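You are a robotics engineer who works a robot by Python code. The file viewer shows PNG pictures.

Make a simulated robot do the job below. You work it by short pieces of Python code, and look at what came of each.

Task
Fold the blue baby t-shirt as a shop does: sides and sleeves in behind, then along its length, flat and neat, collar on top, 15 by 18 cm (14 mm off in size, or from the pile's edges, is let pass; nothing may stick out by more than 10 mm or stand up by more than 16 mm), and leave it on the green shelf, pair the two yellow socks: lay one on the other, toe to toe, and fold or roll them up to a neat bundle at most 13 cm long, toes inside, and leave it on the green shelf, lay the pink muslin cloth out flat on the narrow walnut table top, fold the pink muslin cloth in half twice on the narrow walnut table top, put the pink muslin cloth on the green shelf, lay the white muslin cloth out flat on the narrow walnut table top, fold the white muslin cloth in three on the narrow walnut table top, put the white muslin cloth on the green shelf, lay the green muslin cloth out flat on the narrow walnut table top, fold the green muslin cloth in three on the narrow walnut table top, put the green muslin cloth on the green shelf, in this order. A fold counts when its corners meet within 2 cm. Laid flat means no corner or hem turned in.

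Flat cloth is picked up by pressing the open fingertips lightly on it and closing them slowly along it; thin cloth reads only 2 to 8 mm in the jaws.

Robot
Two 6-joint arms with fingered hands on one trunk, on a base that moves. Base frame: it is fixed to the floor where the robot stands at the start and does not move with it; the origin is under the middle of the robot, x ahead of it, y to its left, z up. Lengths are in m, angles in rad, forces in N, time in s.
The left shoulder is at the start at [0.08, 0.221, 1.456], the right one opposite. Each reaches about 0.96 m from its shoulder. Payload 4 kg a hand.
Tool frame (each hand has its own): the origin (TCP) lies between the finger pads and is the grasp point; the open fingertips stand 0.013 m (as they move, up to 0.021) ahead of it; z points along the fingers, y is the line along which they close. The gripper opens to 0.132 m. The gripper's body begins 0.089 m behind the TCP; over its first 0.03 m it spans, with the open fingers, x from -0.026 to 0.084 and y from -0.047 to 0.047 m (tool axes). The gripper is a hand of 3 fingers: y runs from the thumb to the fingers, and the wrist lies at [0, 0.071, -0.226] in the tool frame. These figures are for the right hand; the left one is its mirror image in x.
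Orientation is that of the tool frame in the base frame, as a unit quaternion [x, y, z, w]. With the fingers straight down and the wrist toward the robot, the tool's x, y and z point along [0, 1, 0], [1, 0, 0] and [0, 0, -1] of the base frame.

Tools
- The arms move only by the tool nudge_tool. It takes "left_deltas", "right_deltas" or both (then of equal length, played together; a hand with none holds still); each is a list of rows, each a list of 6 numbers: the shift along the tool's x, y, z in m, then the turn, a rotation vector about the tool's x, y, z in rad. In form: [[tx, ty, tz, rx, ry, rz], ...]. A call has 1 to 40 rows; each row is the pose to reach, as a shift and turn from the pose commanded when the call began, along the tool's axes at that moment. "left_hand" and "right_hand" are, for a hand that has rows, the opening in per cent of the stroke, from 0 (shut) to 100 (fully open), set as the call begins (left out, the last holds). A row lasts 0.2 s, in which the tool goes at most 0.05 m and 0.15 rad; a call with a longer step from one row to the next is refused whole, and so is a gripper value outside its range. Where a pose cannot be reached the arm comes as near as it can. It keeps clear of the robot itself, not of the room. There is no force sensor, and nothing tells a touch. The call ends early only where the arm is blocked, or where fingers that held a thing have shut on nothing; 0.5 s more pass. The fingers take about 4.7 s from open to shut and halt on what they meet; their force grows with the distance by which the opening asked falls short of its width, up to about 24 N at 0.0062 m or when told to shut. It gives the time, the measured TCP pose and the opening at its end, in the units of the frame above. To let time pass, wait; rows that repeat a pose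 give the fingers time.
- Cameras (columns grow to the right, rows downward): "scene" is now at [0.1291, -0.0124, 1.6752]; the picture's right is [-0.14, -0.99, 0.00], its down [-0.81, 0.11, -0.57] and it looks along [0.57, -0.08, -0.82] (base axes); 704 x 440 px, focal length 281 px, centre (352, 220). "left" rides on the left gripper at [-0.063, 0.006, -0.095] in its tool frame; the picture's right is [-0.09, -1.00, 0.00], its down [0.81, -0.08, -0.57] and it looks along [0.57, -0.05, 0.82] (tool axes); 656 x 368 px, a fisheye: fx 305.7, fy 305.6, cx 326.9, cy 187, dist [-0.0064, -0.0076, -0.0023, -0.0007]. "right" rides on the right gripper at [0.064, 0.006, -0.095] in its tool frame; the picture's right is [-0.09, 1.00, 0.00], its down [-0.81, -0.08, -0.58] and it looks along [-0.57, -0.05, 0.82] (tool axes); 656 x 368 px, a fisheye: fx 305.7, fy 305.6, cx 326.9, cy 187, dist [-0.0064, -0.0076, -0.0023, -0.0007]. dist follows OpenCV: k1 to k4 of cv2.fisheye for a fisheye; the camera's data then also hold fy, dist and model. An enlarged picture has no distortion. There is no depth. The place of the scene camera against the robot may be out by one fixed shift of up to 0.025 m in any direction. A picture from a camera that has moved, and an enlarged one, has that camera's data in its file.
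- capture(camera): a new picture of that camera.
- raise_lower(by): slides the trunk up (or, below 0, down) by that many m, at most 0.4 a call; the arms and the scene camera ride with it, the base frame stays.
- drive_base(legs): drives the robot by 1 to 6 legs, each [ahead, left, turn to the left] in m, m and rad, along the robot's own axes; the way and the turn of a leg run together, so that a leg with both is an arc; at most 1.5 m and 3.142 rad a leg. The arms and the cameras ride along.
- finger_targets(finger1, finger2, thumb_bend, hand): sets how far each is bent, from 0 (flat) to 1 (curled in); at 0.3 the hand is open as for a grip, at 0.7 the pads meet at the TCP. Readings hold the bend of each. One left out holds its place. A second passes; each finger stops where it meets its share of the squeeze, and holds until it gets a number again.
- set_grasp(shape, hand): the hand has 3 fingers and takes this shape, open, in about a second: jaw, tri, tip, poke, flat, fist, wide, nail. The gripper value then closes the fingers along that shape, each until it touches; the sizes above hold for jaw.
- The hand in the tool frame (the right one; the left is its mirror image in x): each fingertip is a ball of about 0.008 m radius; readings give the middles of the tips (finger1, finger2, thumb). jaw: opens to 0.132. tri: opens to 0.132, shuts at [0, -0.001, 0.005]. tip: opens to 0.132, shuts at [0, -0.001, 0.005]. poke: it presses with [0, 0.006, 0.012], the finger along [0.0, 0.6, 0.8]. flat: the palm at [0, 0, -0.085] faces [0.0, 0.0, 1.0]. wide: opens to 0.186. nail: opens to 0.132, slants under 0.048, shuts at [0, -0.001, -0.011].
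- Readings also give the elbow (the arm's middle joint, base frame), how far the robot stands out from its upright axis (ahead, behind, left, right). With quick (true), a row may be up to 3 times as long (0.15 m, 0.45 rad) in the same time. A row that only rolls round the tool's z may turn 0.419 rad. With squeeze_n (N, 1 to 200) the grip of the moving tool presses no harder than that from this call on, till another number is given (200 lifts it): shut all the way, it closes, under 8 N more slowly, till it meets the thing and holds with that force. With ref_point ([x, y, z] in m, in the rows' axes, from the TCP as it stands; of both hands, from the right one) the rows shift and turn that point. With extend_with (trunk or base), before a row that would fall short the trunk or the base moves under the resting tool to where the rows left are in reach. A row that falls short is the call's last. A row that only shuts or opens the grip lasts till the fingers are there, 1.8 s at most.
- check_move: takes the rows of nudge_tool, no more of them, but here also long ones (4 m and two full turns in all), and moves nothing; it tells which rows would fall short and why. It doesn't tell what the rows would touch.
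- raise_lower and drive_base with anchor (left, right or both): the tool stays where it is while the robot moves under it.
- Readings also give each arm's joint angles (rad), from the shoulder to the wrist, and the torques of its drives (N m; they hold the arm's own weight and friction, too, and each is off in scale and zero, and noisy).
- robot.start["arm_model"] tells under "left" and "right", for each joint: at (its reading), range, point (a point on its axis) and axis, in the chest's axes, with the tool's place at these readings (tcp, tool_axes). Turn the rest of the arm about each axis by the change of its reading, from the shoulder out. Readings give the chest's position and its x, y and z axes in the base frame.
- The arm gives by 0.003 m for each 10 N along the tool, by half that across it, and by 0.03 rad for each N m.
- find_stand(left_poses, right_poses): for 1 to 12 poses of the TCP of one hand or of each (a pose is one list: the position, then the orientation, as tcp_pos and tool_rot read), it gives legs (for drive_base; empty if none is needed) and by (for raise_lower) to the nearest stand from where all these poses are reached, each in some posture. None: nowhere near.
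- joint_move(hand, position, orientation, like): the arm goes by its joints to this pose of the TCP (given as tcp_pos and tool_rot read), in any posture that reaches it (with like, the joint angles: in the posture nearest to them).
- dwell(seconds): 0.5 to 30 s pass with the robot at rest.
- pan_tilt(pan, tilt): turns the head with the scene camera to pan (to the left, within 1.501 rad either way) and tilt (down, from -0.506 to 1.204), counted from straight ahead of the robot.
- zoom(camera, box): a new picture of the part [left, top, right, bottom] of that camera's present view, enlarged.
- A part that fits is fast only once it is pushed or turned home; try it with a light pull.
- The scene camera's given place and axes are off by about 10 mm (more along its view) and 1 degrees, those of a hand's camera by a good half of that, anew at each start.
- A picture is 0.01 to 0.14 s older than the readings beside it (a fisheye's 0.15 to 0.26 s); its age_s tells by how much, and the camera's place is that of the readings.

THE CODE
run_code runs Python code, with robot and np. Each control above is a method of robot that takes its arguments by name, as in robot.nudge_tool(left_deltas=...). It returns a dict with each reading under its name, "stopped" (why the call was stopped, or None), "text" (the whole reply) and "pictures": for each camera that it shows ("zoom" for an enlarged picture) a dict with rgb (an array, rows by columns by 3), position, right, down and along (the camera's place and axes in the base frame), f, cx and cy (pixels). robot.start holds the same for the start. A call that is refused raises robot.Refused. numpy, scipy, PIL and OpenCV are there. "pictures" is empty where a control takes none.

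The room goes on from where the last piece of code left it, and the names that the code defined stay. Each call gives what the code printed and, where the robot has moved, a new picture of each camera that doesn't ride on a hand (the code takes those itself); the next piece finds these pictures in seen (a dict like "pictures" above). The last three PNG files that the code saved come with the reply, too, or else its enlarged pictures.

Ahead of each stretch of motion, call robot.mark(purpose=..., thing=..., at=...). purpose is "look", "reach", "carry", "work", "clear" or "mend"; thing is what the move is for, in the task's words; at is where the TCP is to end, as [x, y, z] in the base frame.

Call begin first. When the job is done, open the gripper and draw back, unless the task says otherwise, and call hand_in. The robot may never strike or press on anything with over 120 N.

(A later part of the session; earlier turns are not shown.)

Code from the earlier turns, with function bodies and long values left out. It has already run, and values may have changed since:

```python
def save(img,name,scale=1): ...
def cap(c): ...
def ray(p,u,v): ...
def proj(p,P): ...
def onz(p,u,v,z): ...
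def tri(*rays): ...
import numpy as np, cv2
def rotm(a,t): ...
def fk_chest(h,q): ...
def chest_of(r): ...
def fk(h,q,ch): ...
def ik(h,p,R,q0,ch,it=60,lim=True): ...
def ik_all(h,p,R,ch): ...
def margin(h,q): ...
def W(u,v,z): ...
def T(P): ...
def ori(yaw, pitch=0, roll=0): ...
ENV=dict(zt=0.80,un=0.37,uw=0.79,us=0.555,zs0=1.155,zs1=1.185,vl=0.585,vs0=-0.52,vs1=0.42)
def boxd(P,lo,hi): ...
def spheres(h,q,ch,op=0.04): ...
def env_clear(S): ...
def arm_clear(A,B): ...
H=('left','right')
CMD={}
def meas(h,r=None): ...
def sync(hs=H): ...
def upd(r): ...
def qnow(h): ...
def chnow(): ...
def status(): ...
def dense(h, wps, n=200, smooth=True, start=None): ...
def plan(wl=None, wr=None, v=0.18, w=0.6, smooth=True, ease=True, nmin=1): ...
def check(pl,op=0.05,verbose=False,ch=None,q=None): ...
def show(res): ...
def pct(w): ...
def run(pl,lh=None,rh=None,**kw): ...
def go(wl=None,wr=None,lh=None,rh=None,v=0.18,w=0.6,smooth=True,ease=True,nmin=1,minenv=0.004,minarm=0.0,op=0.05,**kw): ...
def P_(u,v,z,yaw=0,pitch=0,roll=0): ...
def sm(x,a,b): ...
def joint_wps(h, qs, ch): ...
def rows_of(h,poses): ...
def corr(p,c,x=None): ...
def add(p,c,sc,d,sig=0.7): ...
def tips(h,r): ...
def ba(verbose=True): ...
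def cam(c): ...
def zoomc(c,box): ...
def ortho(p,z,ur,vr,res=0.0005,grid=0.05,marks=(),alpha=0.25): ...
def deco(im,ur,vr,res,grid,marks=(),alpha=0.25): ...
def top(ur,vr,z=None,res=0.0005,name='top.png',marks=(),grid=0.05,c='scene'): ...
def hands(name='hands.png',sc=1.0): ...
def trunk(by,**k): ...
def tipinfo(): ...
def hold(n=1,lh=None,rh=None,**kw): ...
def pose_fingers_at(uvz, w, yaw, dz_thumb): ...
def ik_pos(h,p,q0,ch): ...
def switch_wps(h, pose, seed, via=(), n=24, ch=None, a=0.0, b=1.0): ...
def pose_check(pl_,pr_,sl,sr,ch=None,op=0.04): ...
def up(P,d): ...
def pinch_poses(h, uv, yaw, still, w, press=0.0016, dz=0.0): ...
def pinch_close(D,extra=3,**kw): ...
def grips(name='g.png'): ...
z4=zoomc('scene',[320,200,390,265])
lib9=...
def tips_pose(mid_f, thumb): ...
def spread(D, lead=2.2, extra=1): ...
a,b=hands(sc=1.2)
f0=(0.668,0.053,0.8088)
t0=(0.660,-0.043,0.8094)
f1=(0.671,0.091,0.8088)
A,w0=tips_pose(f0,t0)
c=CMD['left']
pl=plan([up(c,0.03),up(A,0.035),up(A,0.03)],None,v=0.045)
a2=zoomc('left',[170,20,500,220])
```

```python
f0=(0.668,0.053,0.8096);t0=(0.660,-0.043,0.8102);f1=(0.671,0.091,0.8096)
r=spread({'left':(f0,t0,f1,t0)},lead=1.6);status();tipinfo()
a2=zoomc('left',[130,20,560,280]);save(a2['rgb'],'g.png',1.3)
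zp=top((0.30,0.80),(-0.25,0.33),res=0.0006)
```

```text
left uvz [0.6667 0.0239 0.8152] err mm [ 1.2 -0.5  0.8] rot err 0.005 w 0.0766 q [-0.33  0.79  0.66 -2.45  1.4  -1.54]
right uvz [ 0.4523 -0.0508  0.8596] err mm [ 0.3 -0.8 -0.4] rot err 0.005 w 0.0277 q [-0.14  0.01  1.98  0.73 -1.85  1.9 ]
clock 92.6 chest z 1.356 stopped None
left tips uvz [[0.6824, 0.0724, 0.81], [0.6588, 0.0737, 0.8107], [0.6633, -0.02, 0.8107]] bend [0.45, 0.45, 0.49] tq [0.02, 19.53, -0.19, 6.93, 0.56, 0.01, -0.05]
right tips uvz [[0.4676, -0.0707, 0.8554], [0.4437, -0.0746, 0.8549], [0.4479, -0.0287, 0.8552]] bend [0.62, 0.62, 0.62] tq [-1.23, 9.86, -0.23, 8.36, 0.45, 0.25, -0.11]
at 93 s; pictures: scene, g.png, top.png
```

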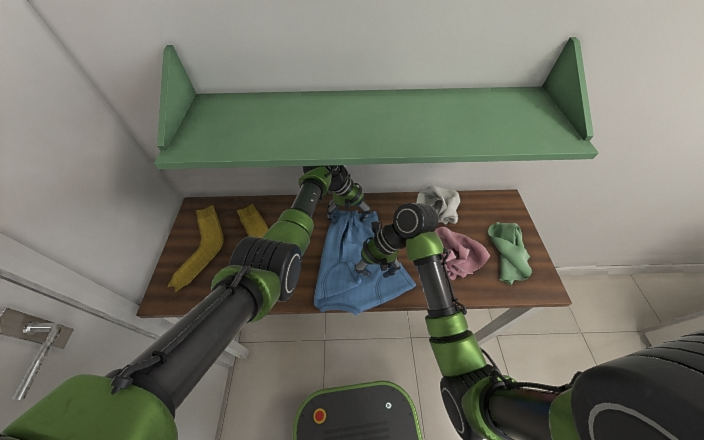

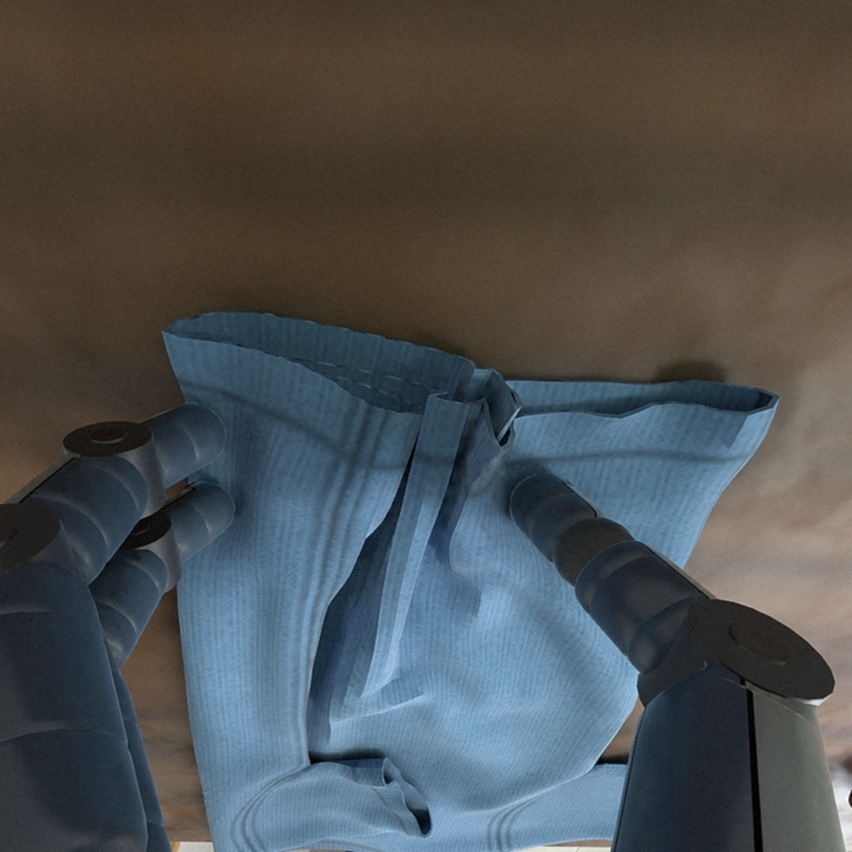

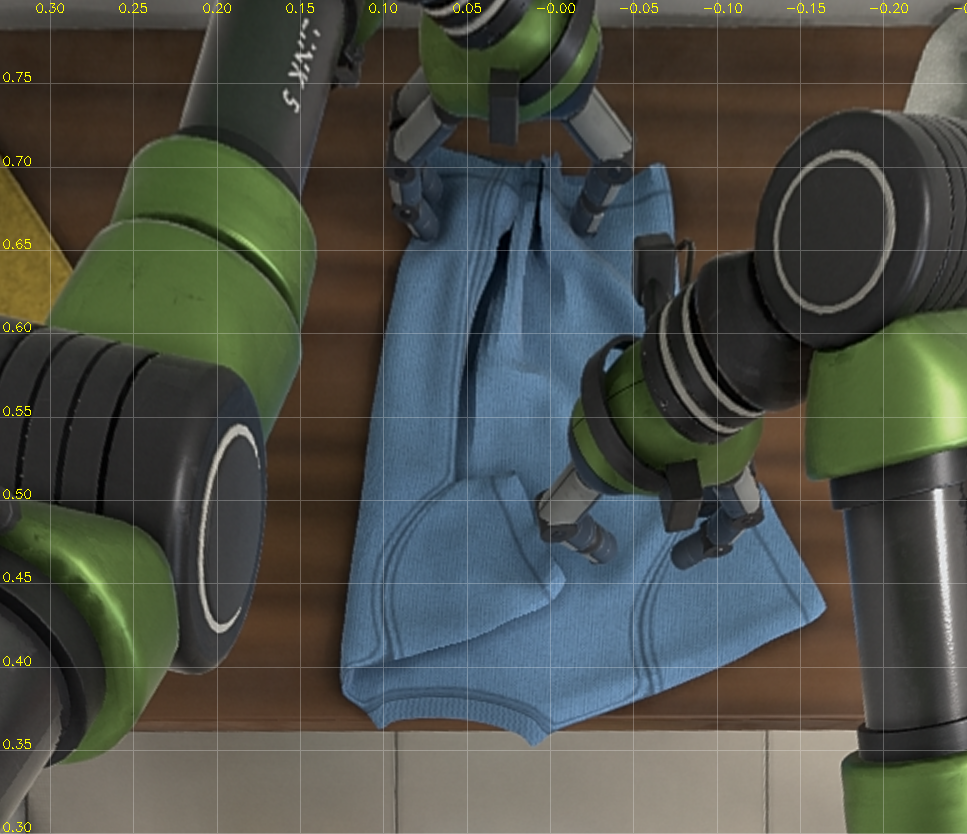

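```python
p,R=meas('left');a=cam('left')
def tool_hit(cp,h,u,v,x):
    p,R=meas(h);o,d=ray(cp,u,v);o=R.T@(o-p);d=R.T@d;return o+d*(x-o[0])/d[0]
for nm,uv,x in(('closed f distal joint',(327,163),-0.0225),('closed f mid joint',(236,228),-0.0245),('closed thumb distal',(467,235),-0.009),('closed thumb mid',(583,288),-0.0125),('w28 f distal',(272,163),-0.0225),('w28 f mid',(180,232),-0.0245),('w28 thumb mid',(620,298),-0.0125),('w123 f dist',(162,168),-0.0225),('w123 f mid',(115,248),-0.0245)):
    print(nm,tool_hit(a,'left',uv[0]/1.2,uv[1]/1.2,x))
fL=(0.674,0.068);fR=(0.668,-0.056)
def press_pose(h,uv,yaw,roll,zball,w=0.0,pitch=0):
    R=ori(yaw,pitch,roll);return (W(uv[0],uv[1],zball)-R@np.array([0,w/2+0.0065,0.005]),R)
for ro in(10,15,20):
    pose_check(press_pose('left',fL,-90,-ro,0.8105),press_pose('right',fR,90,ro,0.8105),qnow('left'),qnow('right'),op=0.0)
```

```text
closed f distal joint [-0.0225  0.0231 -0.0154]
closed f mid joint [-0.0245  0.0346 -0.0471]
closed thumb distal [-0.009  -0.0132 -0.0223]
closed thumb mid [-0.0125 -0.0364 -0.0443]
w28 f distal [-0.0225  0.0367 -0.0171]
w28 f mid [-0.0245  0.045  -0.0497]
w28 thumb mid [-0.0125 -0.0458 -0.0475]
w123 f dist [-0.0225  0.0664 -0.022 ]
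w123 f mid [-0.0245  0.0566 -0.0562]
[-0.2   0.77  0.65 -2.26  1.41 -1.63] 0.0 [ 0.02  0.54  1.07  0.87 -1.52  1.66] 0.0 (0.026, 'cam', 'wall') (0.032, 'cam', 'wall') (0.032, 'palm', 'palm')
[-0.17  0.78  0.6  -2.17  1.41 -1.69] 0.0 [ 0.05  0.53  1.04  0.96 -1.53  1.61] 0.0 (0.026, 'cam', 'wall') (0.031, 'fing', 'table') (0.05, 'fing', 'fing')
[-0.14  0.81  0.52 -2.08  1.42 -1.77] 0.0 [ 0.08  0.54  1.01  1.05 -1.53  1.56] 0.0 (0.026, 'cam', 'wall') (0.027, 'fing', 'table') (0.061, 'fing', 'fing')
at 93 s; pictures: none, as the robot has not moved
```

```python
robot.mark(purpose='mend',thing='blue baby t-shirt (pull the ridge out of the hem)',at=W(0.674,0.088,0.816).tolist())
c=CMD['left']
r=run({'left':[up(c,0.012),up(c,0.028),up(c,0.034)]},lh=0.077)
AL=press_pose('left',fL,-90,-10,0.8108);AR=press_pose('right',fR,90,10,0.8102)
r=go([up(AL,0.04),up(AL,0.035),up(AL,0.02),AL],[P_(0.55,-0.085,0.866,92,0,8),P_(0.655,-0.075,0.858,90,0,10),up(AR,0.02),AR],lh=0.014,rh=0.014,v=0.075,op=0.02);status();tipinfo()
a,b=hands(sc=1.2)
```

```text
left uvz [0.675  0.0619 0.818 ] err mm [ 1.  -0.6  1.1] rot err 0.003 w 0.0138 q [-0.2   0.76  0.69 -2.26  1.42 -1.61]
right uvz [ 0.6685 -0.0516  0.8187] err mm [ 0.5 -1.2  2.4] rot err 0.005 w 0.0134 q [ 0.02  0.52  1.1   0.86 -1.53  1.67]
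clock 98.1 chest z 1.3562 stopped None
left tips uvz [[0.6878, 0.0758, 0.811], [0.6629, 0.0755, 0.8107], [0.6754, 0.0459, 0.8164]] bend [0.66, 0.66, 0.66] tq [0.26, 20.24, -0.23, 7.07, 0.42, -0.16, -0.18]
right tips uvz [[0.6809, -0.0644, 0.8114], [0.6562, -0.0655, 0.8107], [0.6687, -0.0357, 0.8169]] bend [0.66, 0.66, 0.66] tq [-1.57, 18.67, -0.04, 6.7, 0.38, 0.22, -0.14]
at 98 s; pictures: scene, hands.png
```

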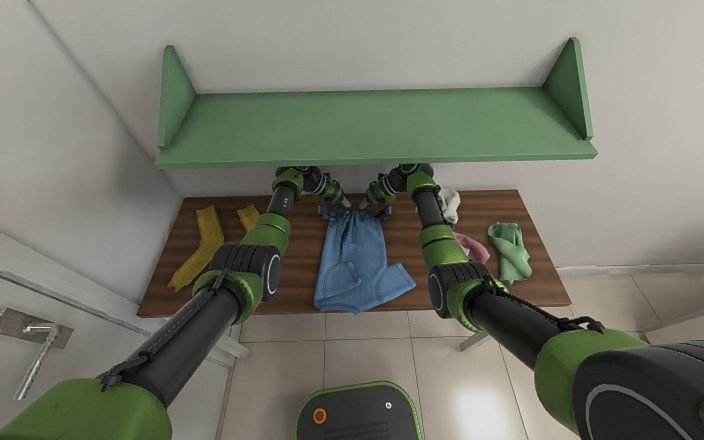

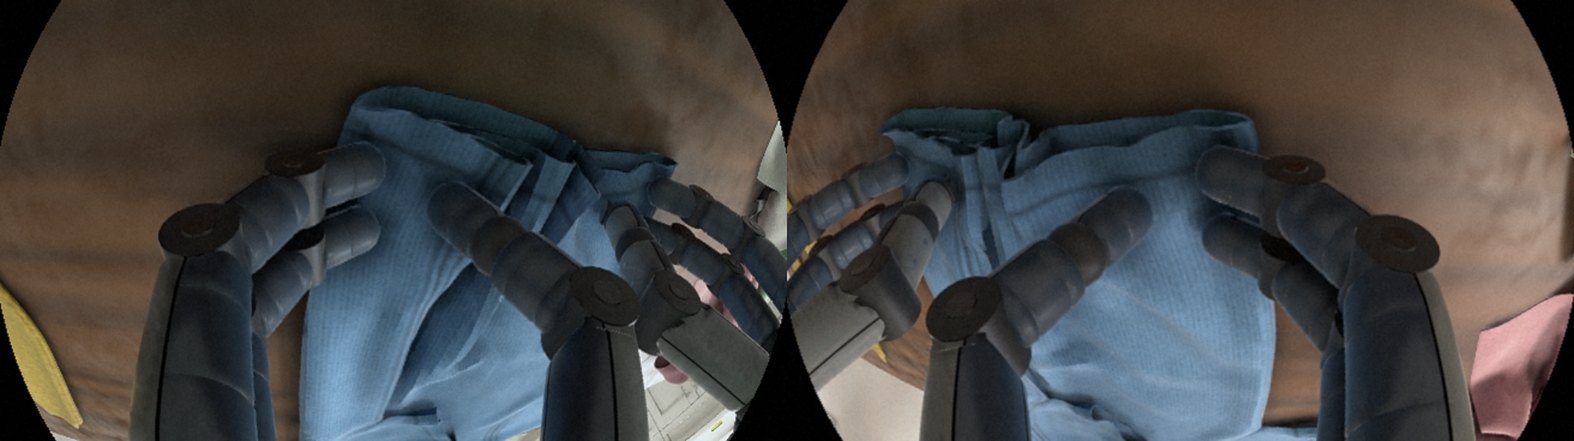

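```python
def sh(P,du=0,dv=0,dz=0):return (P[0]+W(du,dv,dz),P[1])
r=go([sh(AL,0.002,0.022,-0.0007)],[sh(AR,-0.002,-0.028,0.0003)],v=0.03,op=0.02);status();tipinfo()
a,b=hands(sc=1.2)
zp=top((0.30,0.80),(-0.25,0.33),res=0.0006)
```

```text
left uvz [0.6775 0.0835 0.818 ] err mm [ 1.5 -1.   1.8] rot err 0.005 w 0.0131 q [-0.17  0.76  0.68 -2.26  1.44 -1.64]
right uvz [ 0.667  -0.0785  0.8188] err mm [1.  0.  2.2] rot err 0.005 w 0.0141 q [ 0.07  0.51  1.12  0.87 -1.57  1.64]
clock 100.1 chest z 1.356 stopped None
left tips uvz [[0.6904, 0.0973, 0.811], [0.6655, 0.0971, 0.8107], [0.6779, 0.0675, 0.8165]] bend [0.66, 0.66, 0.66] tq [1.85, 19.25, -0.24, 6.36, -0.17, -0.02, -0.13]
right tips uvz [[0.679, -0.0921, 0.8109], [0.6547, -0.0924, 0.8108], [0.6671, -0.0625, 0.817]] bend [0.66, 0.66, 0.66] tq [0.2, 18.05, 0.34, 6.57, -0.32, 0.11, -0.29]
at 100 s; pictures: scene, hands.png, top.png
```

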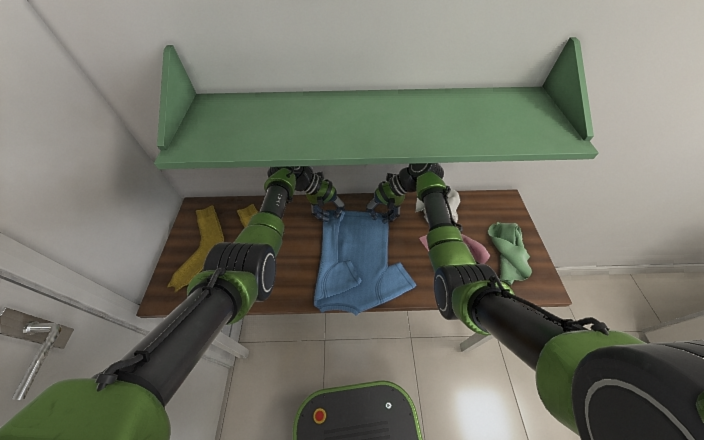

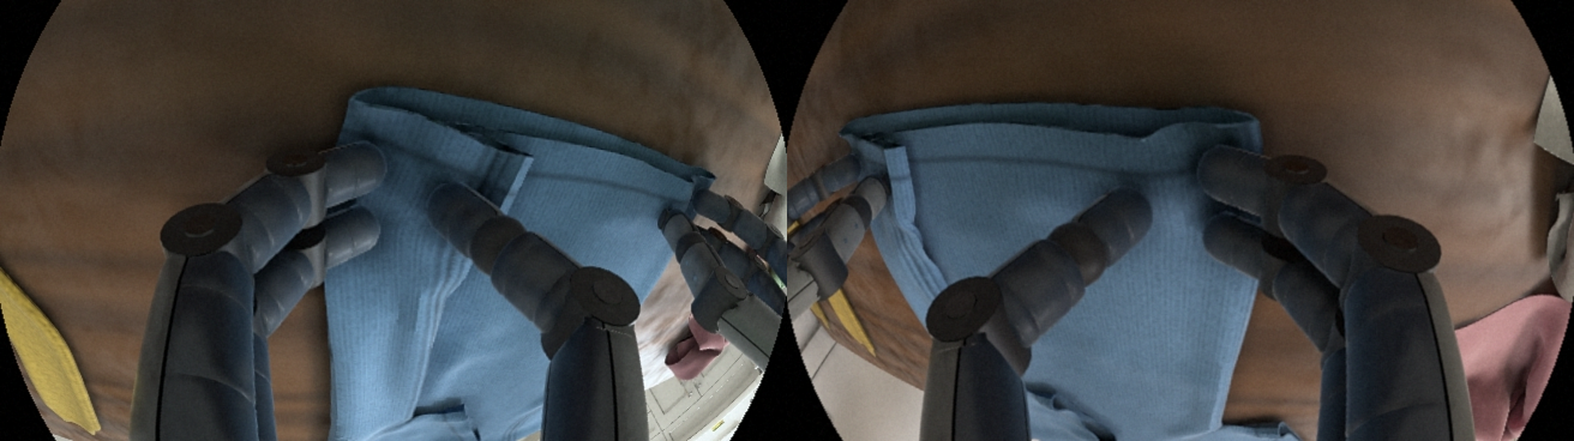

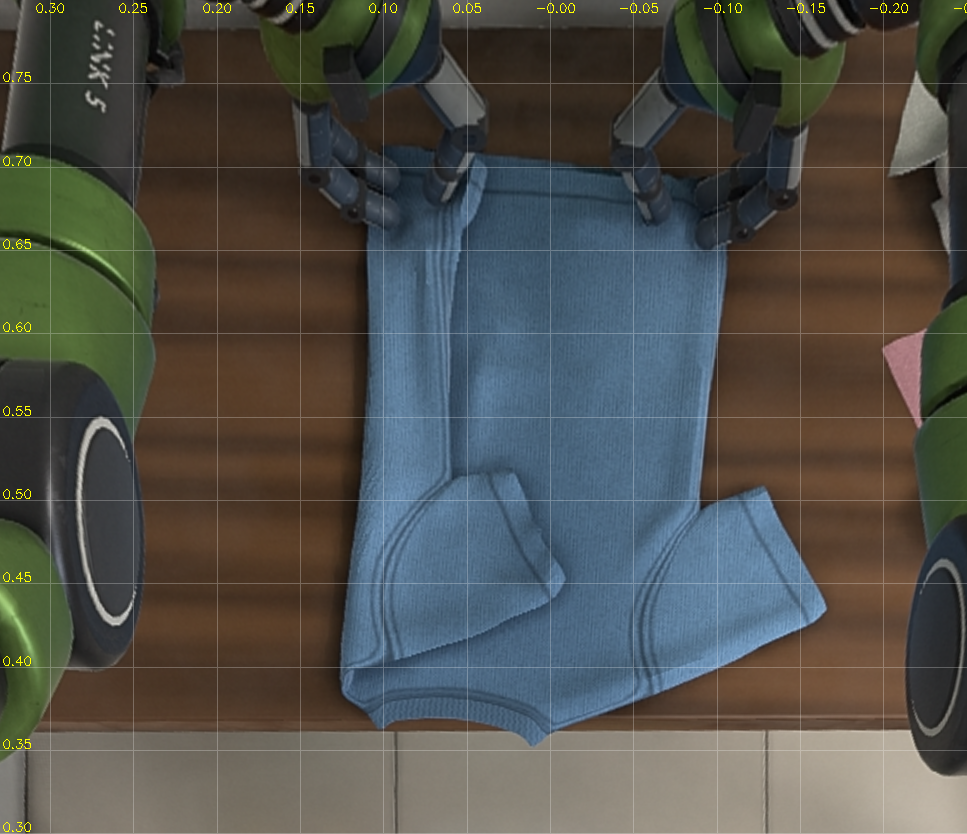

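```python
robot.mark(purpose='reach',thing='blue baby t-shirt (right sleeve and hem corner)',at=W(0.46,-0.135,0.815).tolist())
A,B=pinch_poses('left',(0.455,-0.114),-76,'fingers',0.028)
cl=CMD['left'];cr=CMD['right']
wl=[up(cl,0.025),P_(0.60,0.04,0.865,-88,0,-4),P_(0.49,-0.09,0.865,-79),up(A,0.03)]
wr=[up(cr,0.025),P_(0.655,-0.125,0.862,88,0,12),P_(0.65,-0.165,0.864,86,0,14),P_(0.65,-0.17,0.862,86,0,14)]
r=go(wl,wr,lh=0.028,rh=0.028,v=0.14,op=0.03);status()
r=go([A],None,v=0.07,op=0.03)
r=pinch_close({'left':(A,B)});status();tipinfo()
a,b=hands(sc=1.2)
```

```text
left uvz [ 0.4604 -0.1361  0.8431] err mm [-0.1 -0.3 -1.4] rot err 0.003 w 0.0267 q [-0.76  0.3   1.56 -2.71  1.3  -0.67]
right uvz [ 0.6504 -0.171   0.8617] err mm [ 0.4 -1.  -0.3] rot err 0.003 w 0.0275 q [ 0.26  0.46  1.3   0.96 -1.76  1.69]
clock 104.2 chest z 1.356 stopped None
left uvz [ 0.4573 -0.1216  0.8158] err mm [ 0.7 -1.3  1.3] rot err 0.003 w 0.0 q [-0.74  0.26  1.54 -2.7   1.25 -0.72]
right uvz [ 0.6502 -0.1708  0.862 ] err mm [ 0.2 -0.8  0. ] rot err 0.003 w 0.0275 q [ 0.26  0.46  1.3   0.96 -1.76  1.69]
clock 108.1 chest z 1.356 stopped None
left tips uvz [[0.4676, -0.1137, 0.8113], [0.4444, -0.1201, 0.8109], [0.4594, -0.1287, 0.8112]] bend [0.71, 0.71, 0.7] tq [1.09, 11.04, -0.34, 7.02, 0.07, -0.06, -0.11]
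right tips uvz [[0.6602, -0.1916, 0.8519], [0.6367, -0.1894, 0.8515], [0.6521, -0.1475, 0.8635]] bend [0.61, 0.61, 0.62] tq [-0.75, 19.06, -0.14, 8.43, 0.69, 0.07, -0.06]
at 108 s; pictures: scene, hands.png
```

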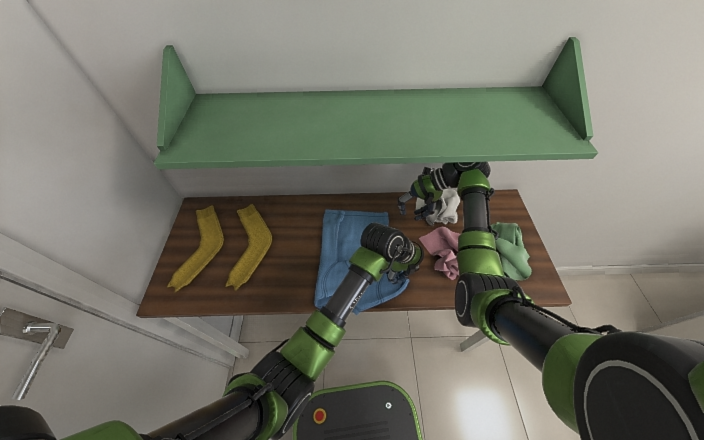

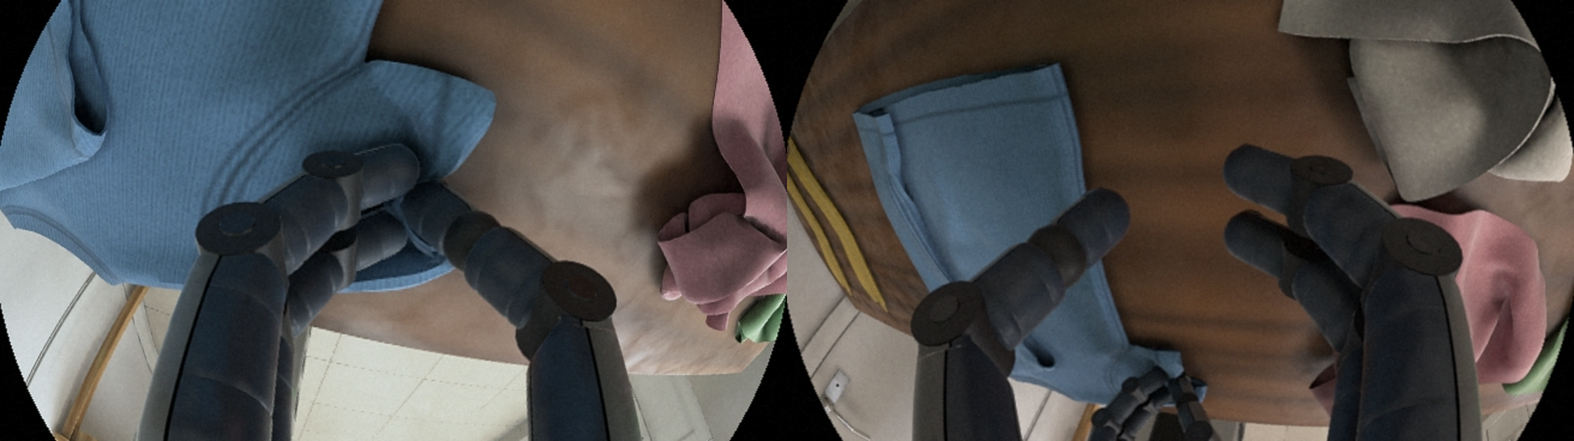

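```python
im1=ortho(b,0.806,(0.5,0.75),(-0.15,0.15),0.0004)
zp=top((0.5,0.75),(-0.15,0.15),res=0.0004,name=None);im2=ortho(zp,0.806,(0.5,0.75),(-0.15,0.15),0.0004)
save(np.hstack([im1,im2]),'g2.png');grips()
```

```text
at 108 s; pictures: g2.png, g.png
```

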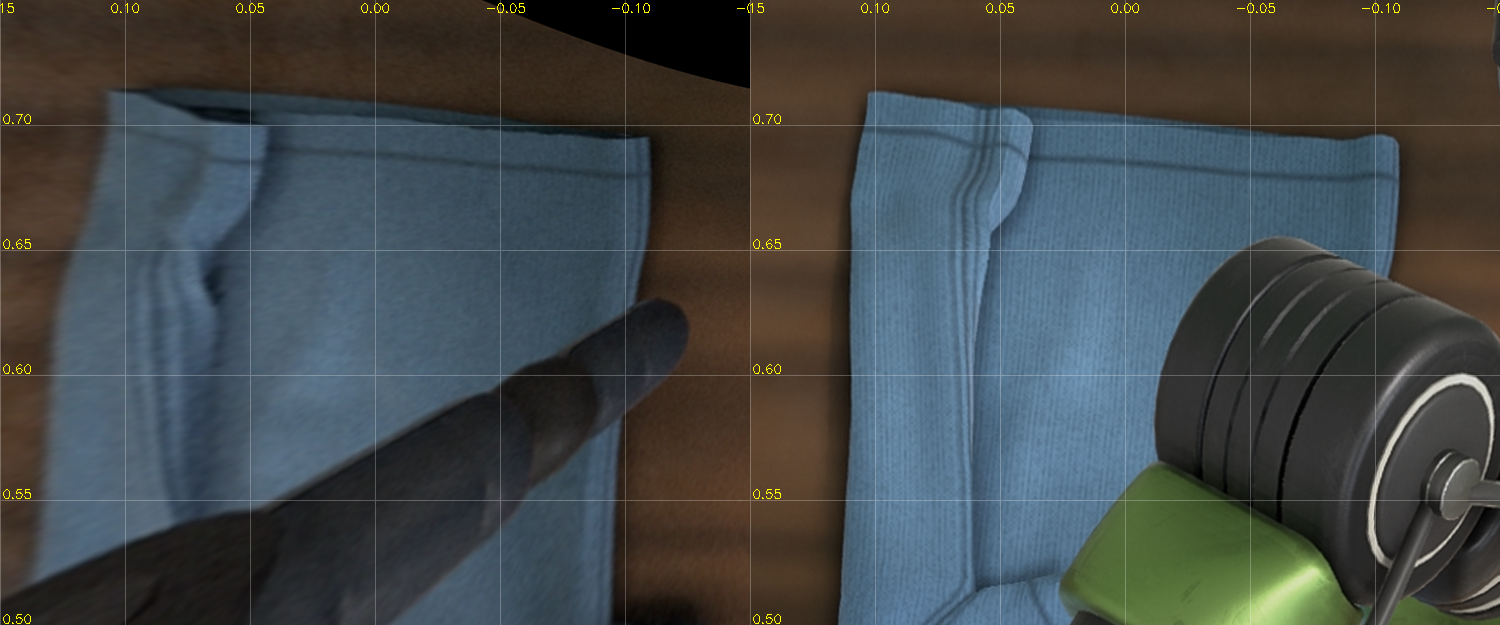

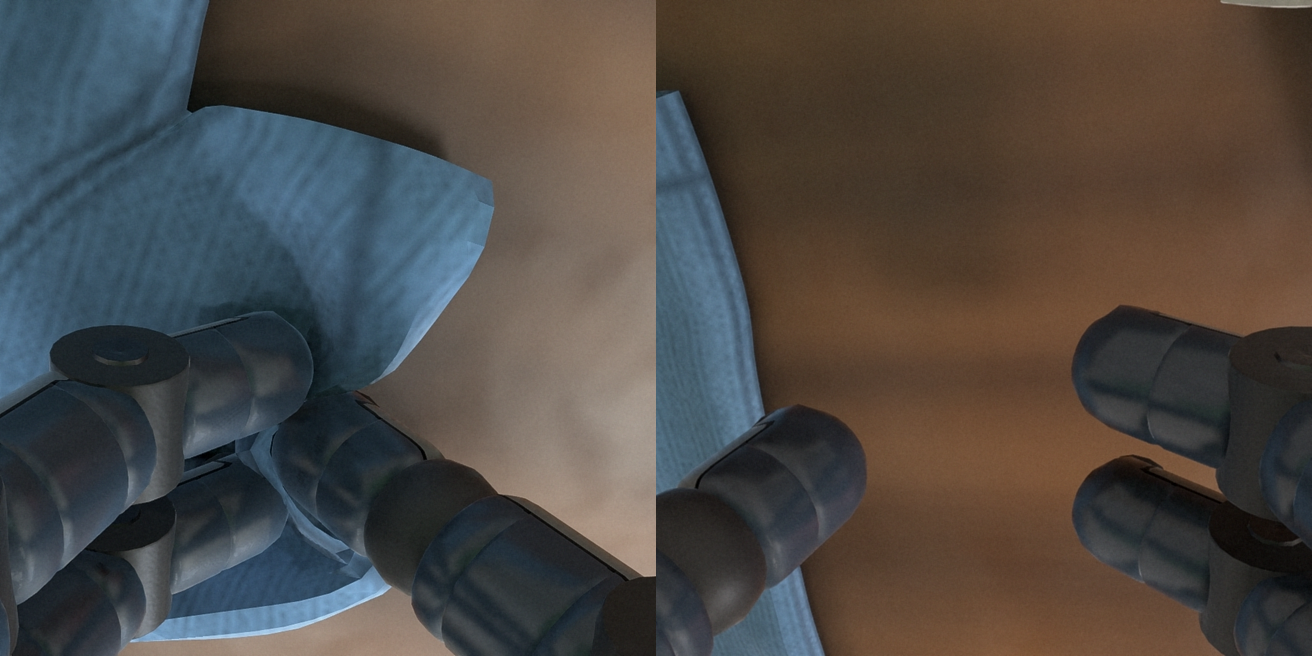

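```python
AR,BR=pinch_poses('right',(0.670,-0.069),86,'thumb',0.028)
r=go([P_(0.457,-0.116,0.835,-78,0,-8),P_(0.459,-0.093,0.85,-82,0,-20)],[P_(0.652,-0.155,0.857,86,0,11),up(AR,0.022)],v=0.08,op=0.03)
r=go(None,[AR],v=0.06,op=0.03)
r=pinch_close({'right':(AR,BR)});status();tipinfo()
a,b=hands(sc=1.2);grips()
```

```text
left uvz [ 0.459  -0.0934  0.849 ] err mm [-0.  -0.4 -1. ] rot err 0.006 w 0.0 q [-0.54  0.14  1.68 -2.24  1.26 -1.02]
right uvz [ 0.6696 -0.0756  0.8167] err mm [ 0.  -0.1  1.7] rot err 0.004 w 0.0 q [-0.    0.52  1.15  0.69 -1.52  1.77]
clock 113.3 chest z 1.356 stopped None
left tips uvz [[0.4699, -0.0907, 0.8427], [0.4464, -0.0924, 0.8433], [0.4597, -0.1005, 0.8462]] bend [0.71, 0.71, 0.7] tq [0.56, 11.94, -0.37, 9.07, 0.65, -0.35, -0.07]
right tips uvz [[0.6813, -0.0814, 0.8109], [0.6574, -0.0796, 0.8089], [0.6694, -0.0699, 0.813]] bend [0.71, 0.71, 0.7] tq [-0.87, 17.95, -0.46, 6.65, -0.07, 0.1, -0.12]
at 113 s; pictures: scene, hands.png, g.png
```

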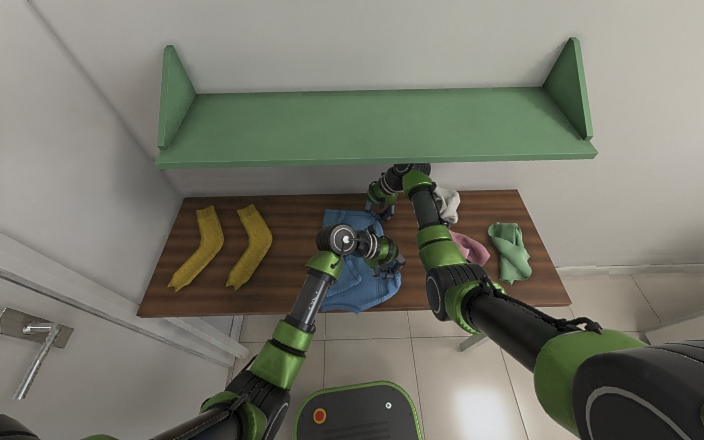

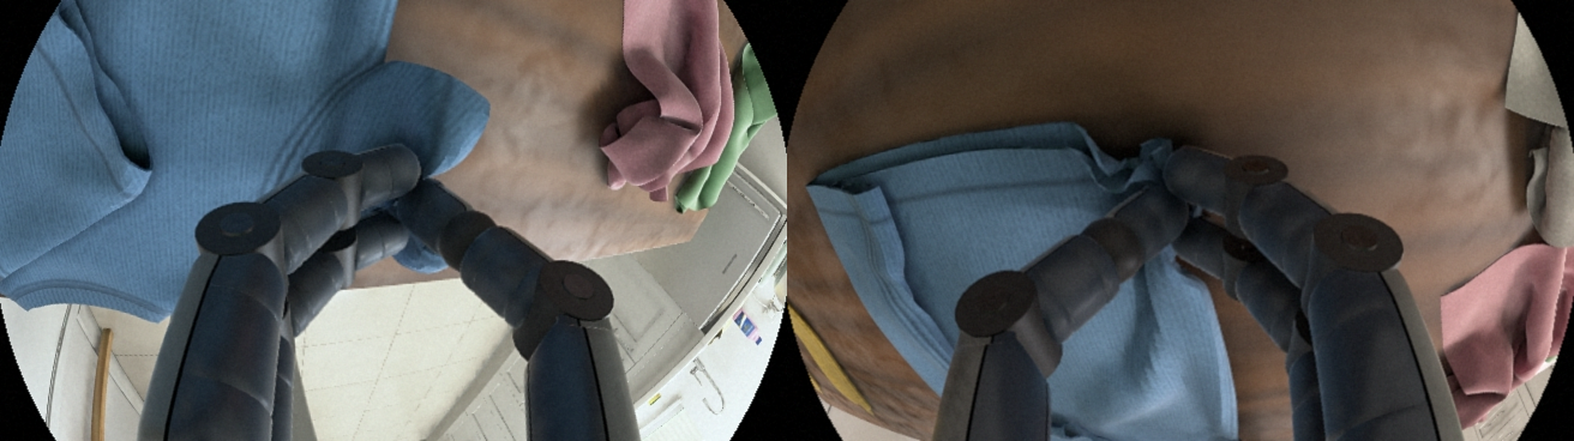

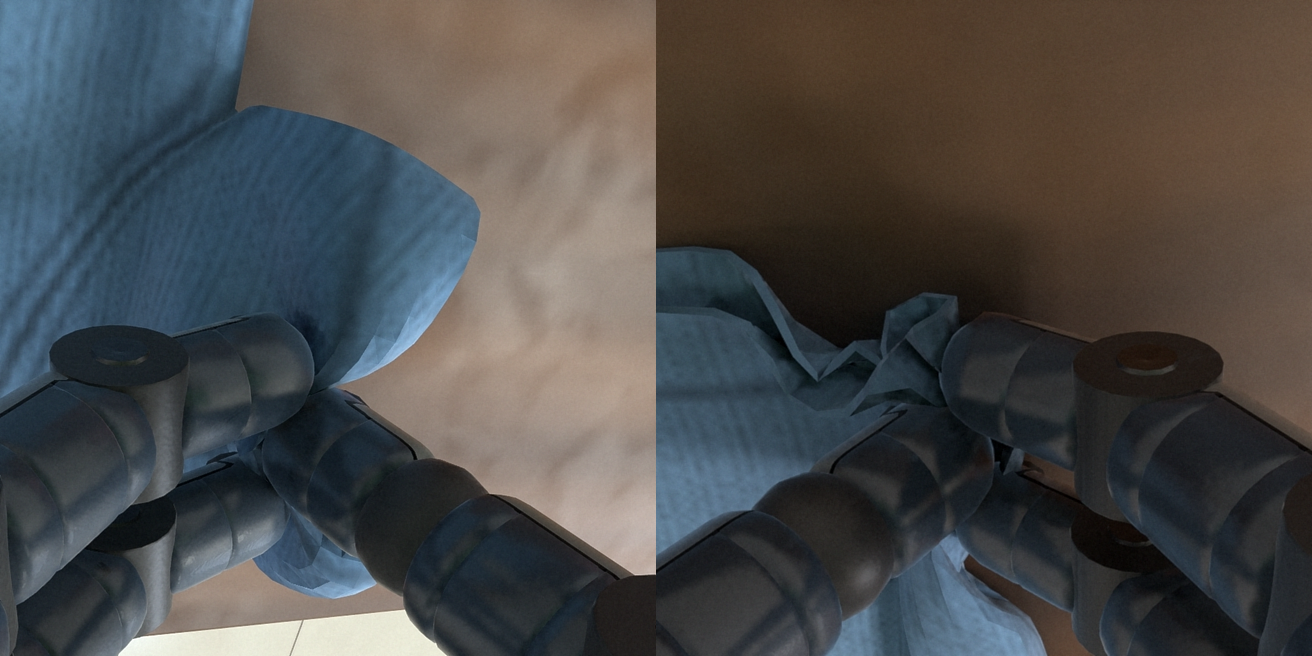

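```python
robot.mark(purpose='work',thing='blue baby t-shirt (fold the right side in)',at=W(0.468,0.054,0.83).tolist())
wr=[P_(0.670,-0.077,0.832,86),P_(0.671,-0.055,0.848,86),P_(0.672,-0.032,0.843,86),P_(0.673,-0.020,0.829,86)]
wl=[P_(0.460,-0.068,0.882,-87,0,-20),P_(0.463,-0.024,0.894,-94,0,-20),P_(0.466,0.023,0.872,-101,0,-20),P_(0.468,0.054,0.834,-107,0,-18)]
r=go(wl,wr,v=0.08,op=0.0);status()
a,b=hands(sc=1.2)
zp=top((0.30,0.80),(-0.25,0.33),res=0.0006)
```

```text
left uvz [0.4677 0.0546 0.8328] err mm [-0.3  0.6 -1.2] rot err 0.005 w 0.0 q [-0.2   0.14  1.65 -2.11  1.8  -1.57]
right uvz [ 0.6727 -0.0198  0.8289] err mm [-0.3  0.2 -0.1] rot err 0.003 w 0.0 q [-0.1   0.55  1.13  0.67 -1.48  1.85]
clock 117.0 chest z 1.356 stopped None
at 117 s; pictures: scene, hands.png, top.png
```

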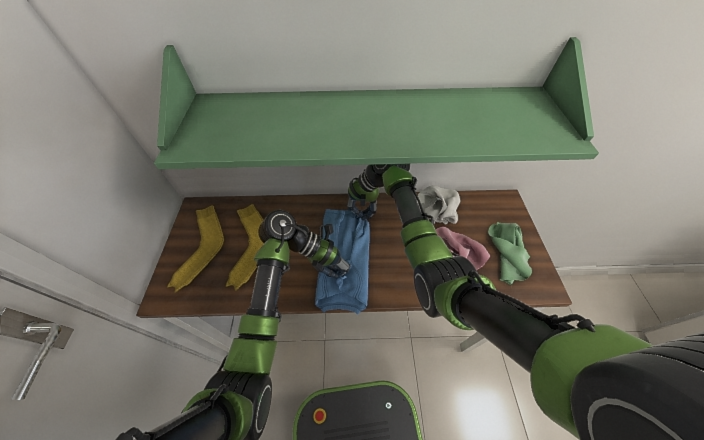

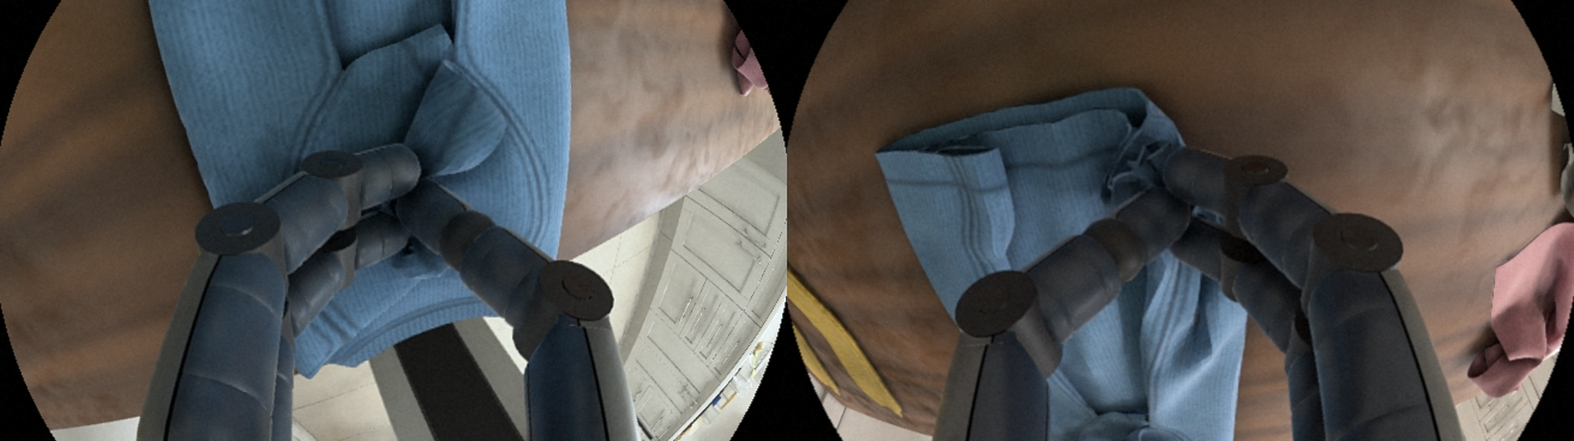

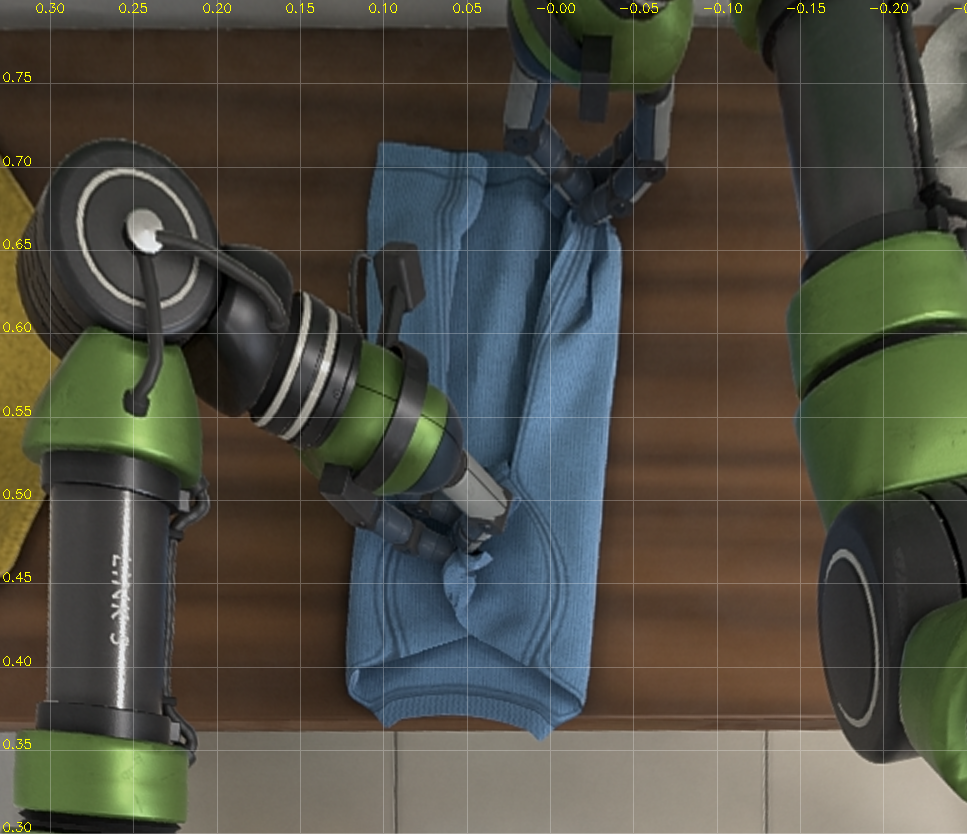

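```python
robot.mark(purpose='clear',thing='blue baby t-shirt (right side)',at=W(0.473,0.13,0.87).tolist())
wl=[P_(0.469,0.07,0.834,-107,0,-6),P_(0.473,0.125,0.834,-105,0,0),P_(0.475,0.14,0.865,-100,0,0)]
wr=[P_(0.673,-0.020,0.833,86),P_(0.672,-0.02,0.855,86),P_(0.668,-0.025,0.865,86)]
pl=plan(wl,wr,v=0.05,w=0.4);pl={h:[CMD[h]]*2+pl[h] for h in H};show(check(pl,0.028))
r=run(pl,0.028,0.028);status()
a,b=hands(sc=1.2)
zp=top((0.33,0.76),(-0.12,0.2),res=0.0005)
b2=zoomc('right',[120,20,480,240]);save(b2['rgb'],'g.png',1.4)
```

```text
{'ik': 0, 'mar': (0.05, 'left', 15, [-0.15, 0.17, 1.79, -2.38, 1.95, -1.4]), 'env': (0.011, 'wrist', 'shelf', 'right', 15), 'arm': (0.099, 'cam', 'palm', 4), 'jump': 0.07, 'N': 16} {'left': [-0.15, 0.17, 1.79, -2.38, 1.95, -1.4], 'right': [-0.09, 0.55, 1.23, 0.67, -1.56, 1.91]}
left uvz [0.4748 0.1403 0.8637] err mm [-0.2  0.3 -1.3] rot err 0.003 w 0.0294 q [-0.15  0.17  1.8  -2.38  1.95 -1.4 ]
right uvz [ 0.6682 -0.0254  0.8648] err mm [ 0.2 -0.4 -0.2] rot err 0.003 w 0.0294 q [-0.09  0.54  1.25  0.67 -1.57  1.92]
clock 121.3 chest z 1.356 stopped None
at 121 s; pictures: scene, hands.png, top.png, g.png
```

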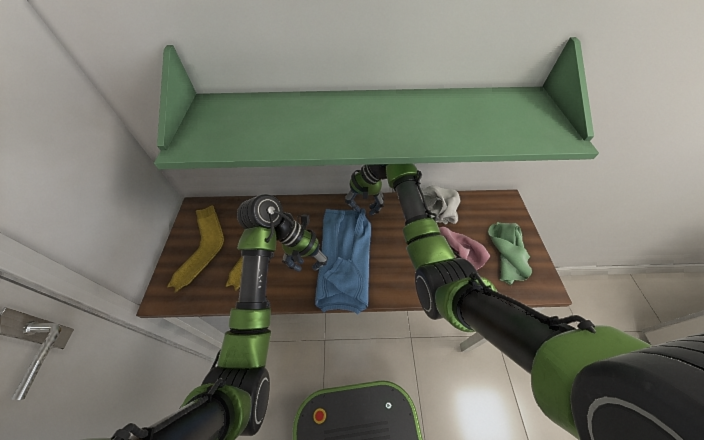

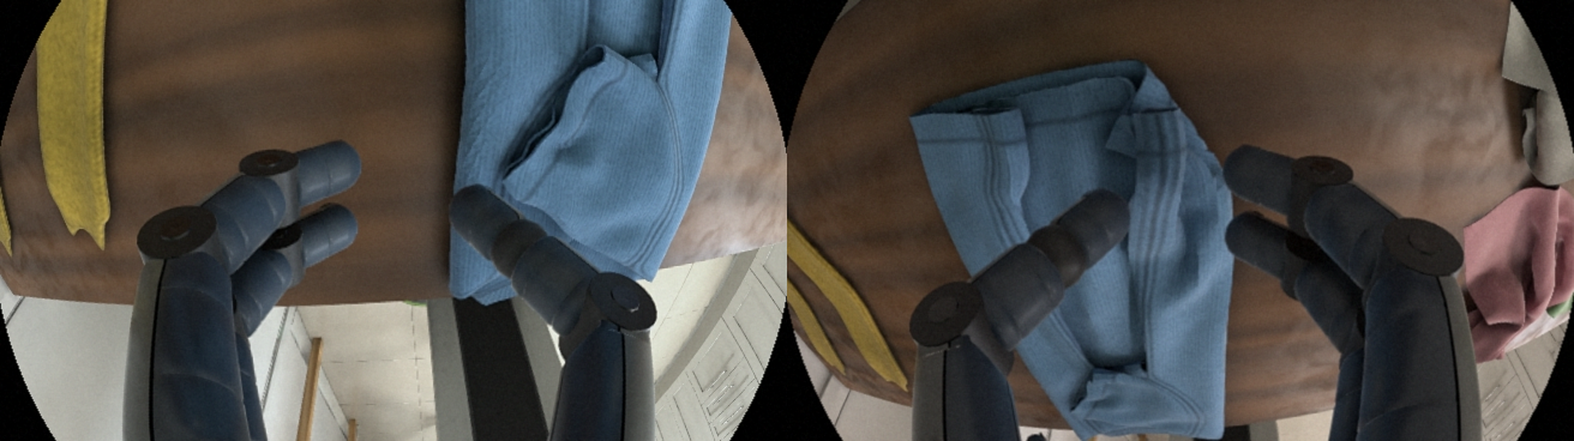

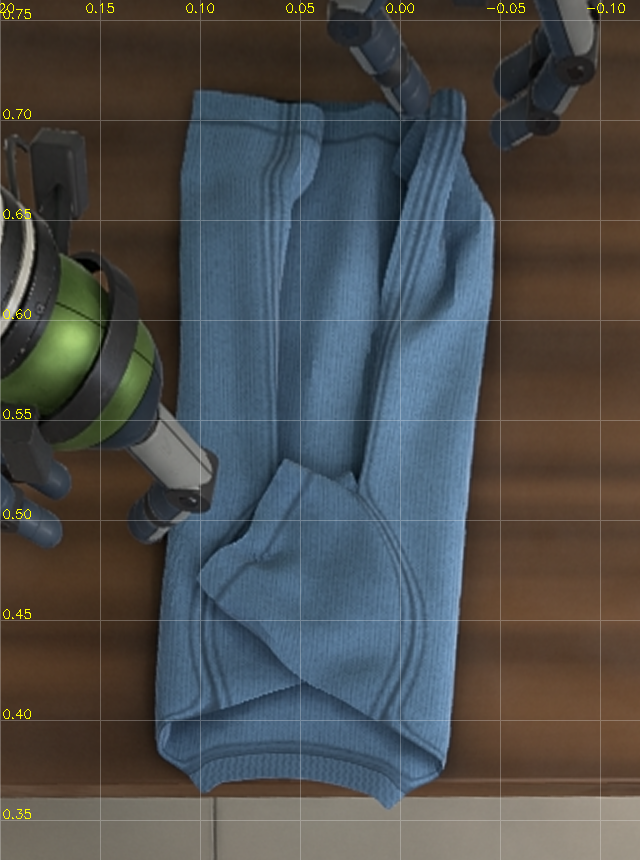

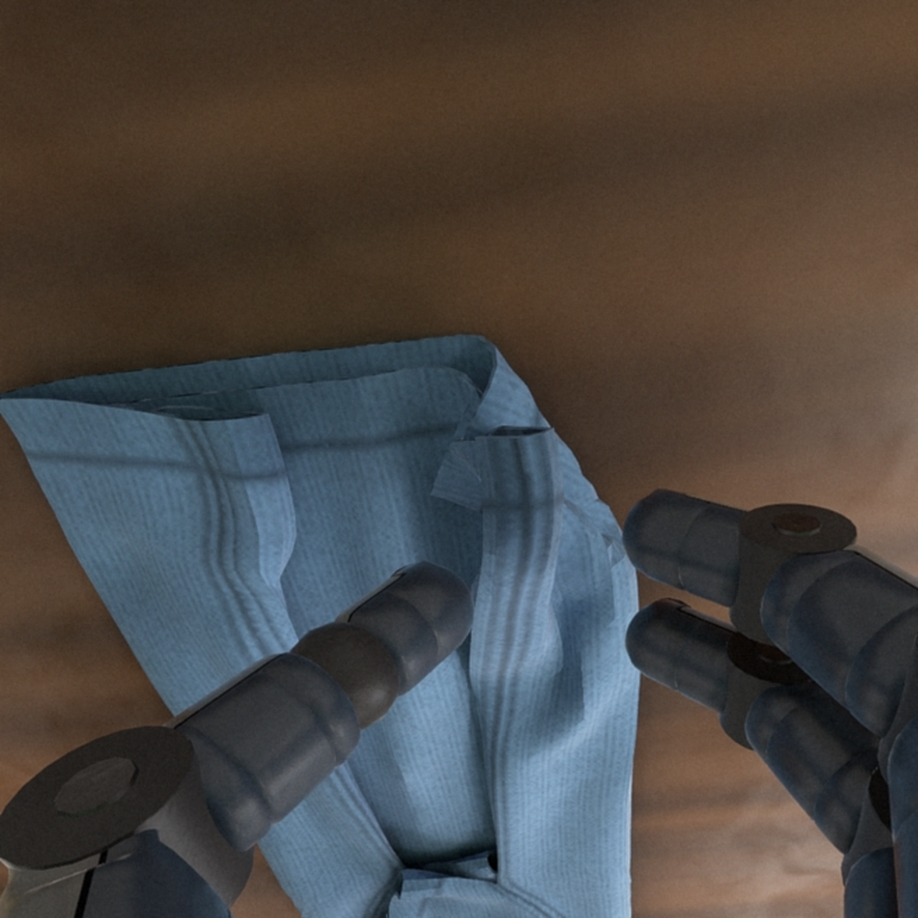

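```python
b3=zoomc('right',[260,40,400,170]);save(b3['rgb'],'g.png',1.6)
z4=zoomc('scene',[345,202,381,238]);save(z4['rgb'],'g2.png',1.6);print(z4['rgb'].shape)
def ray_top(zp,u,v,z=None):
    z=ENV['zt']+0.002 if z is None else z
    o=np.array(zp['position']);d=W(u,v,z)-o;return o,d/np.linalg.norm(d)
for nm,ub,us in(('flap corner',(552,428),(0.712,-0.031)),('tuck',(432,495),(0.675,0.001)),('left flap',(268,413),(0.707,0.041)),('bulge',(622,535),(0.655,-0.047))):
    P,e=tri(ray(b2,ub[0]/1.4,ub[1]/1.4),ray_top(zp,*us));print(nm,T(P),e)
```

```text
(440, 704, 3)
flap corner [ 0.6921 -0.0294  0.8315] [0.00029238393552512103, 0.0002923839355251272]
tuck [0.6729 0.0031 0.8092] [0.0021055373363583407, 0.0021055373363582956]
left flap [0.701  0.0393 0.8114] [0.0017987393415759946, 0.0017987393415759868]
bulge [ 0.6531 -0.0448  0.8077] [0.0019224743773661429, 0.0019224743773661344]
at 121 s; pictures: g.png, g2.png
```

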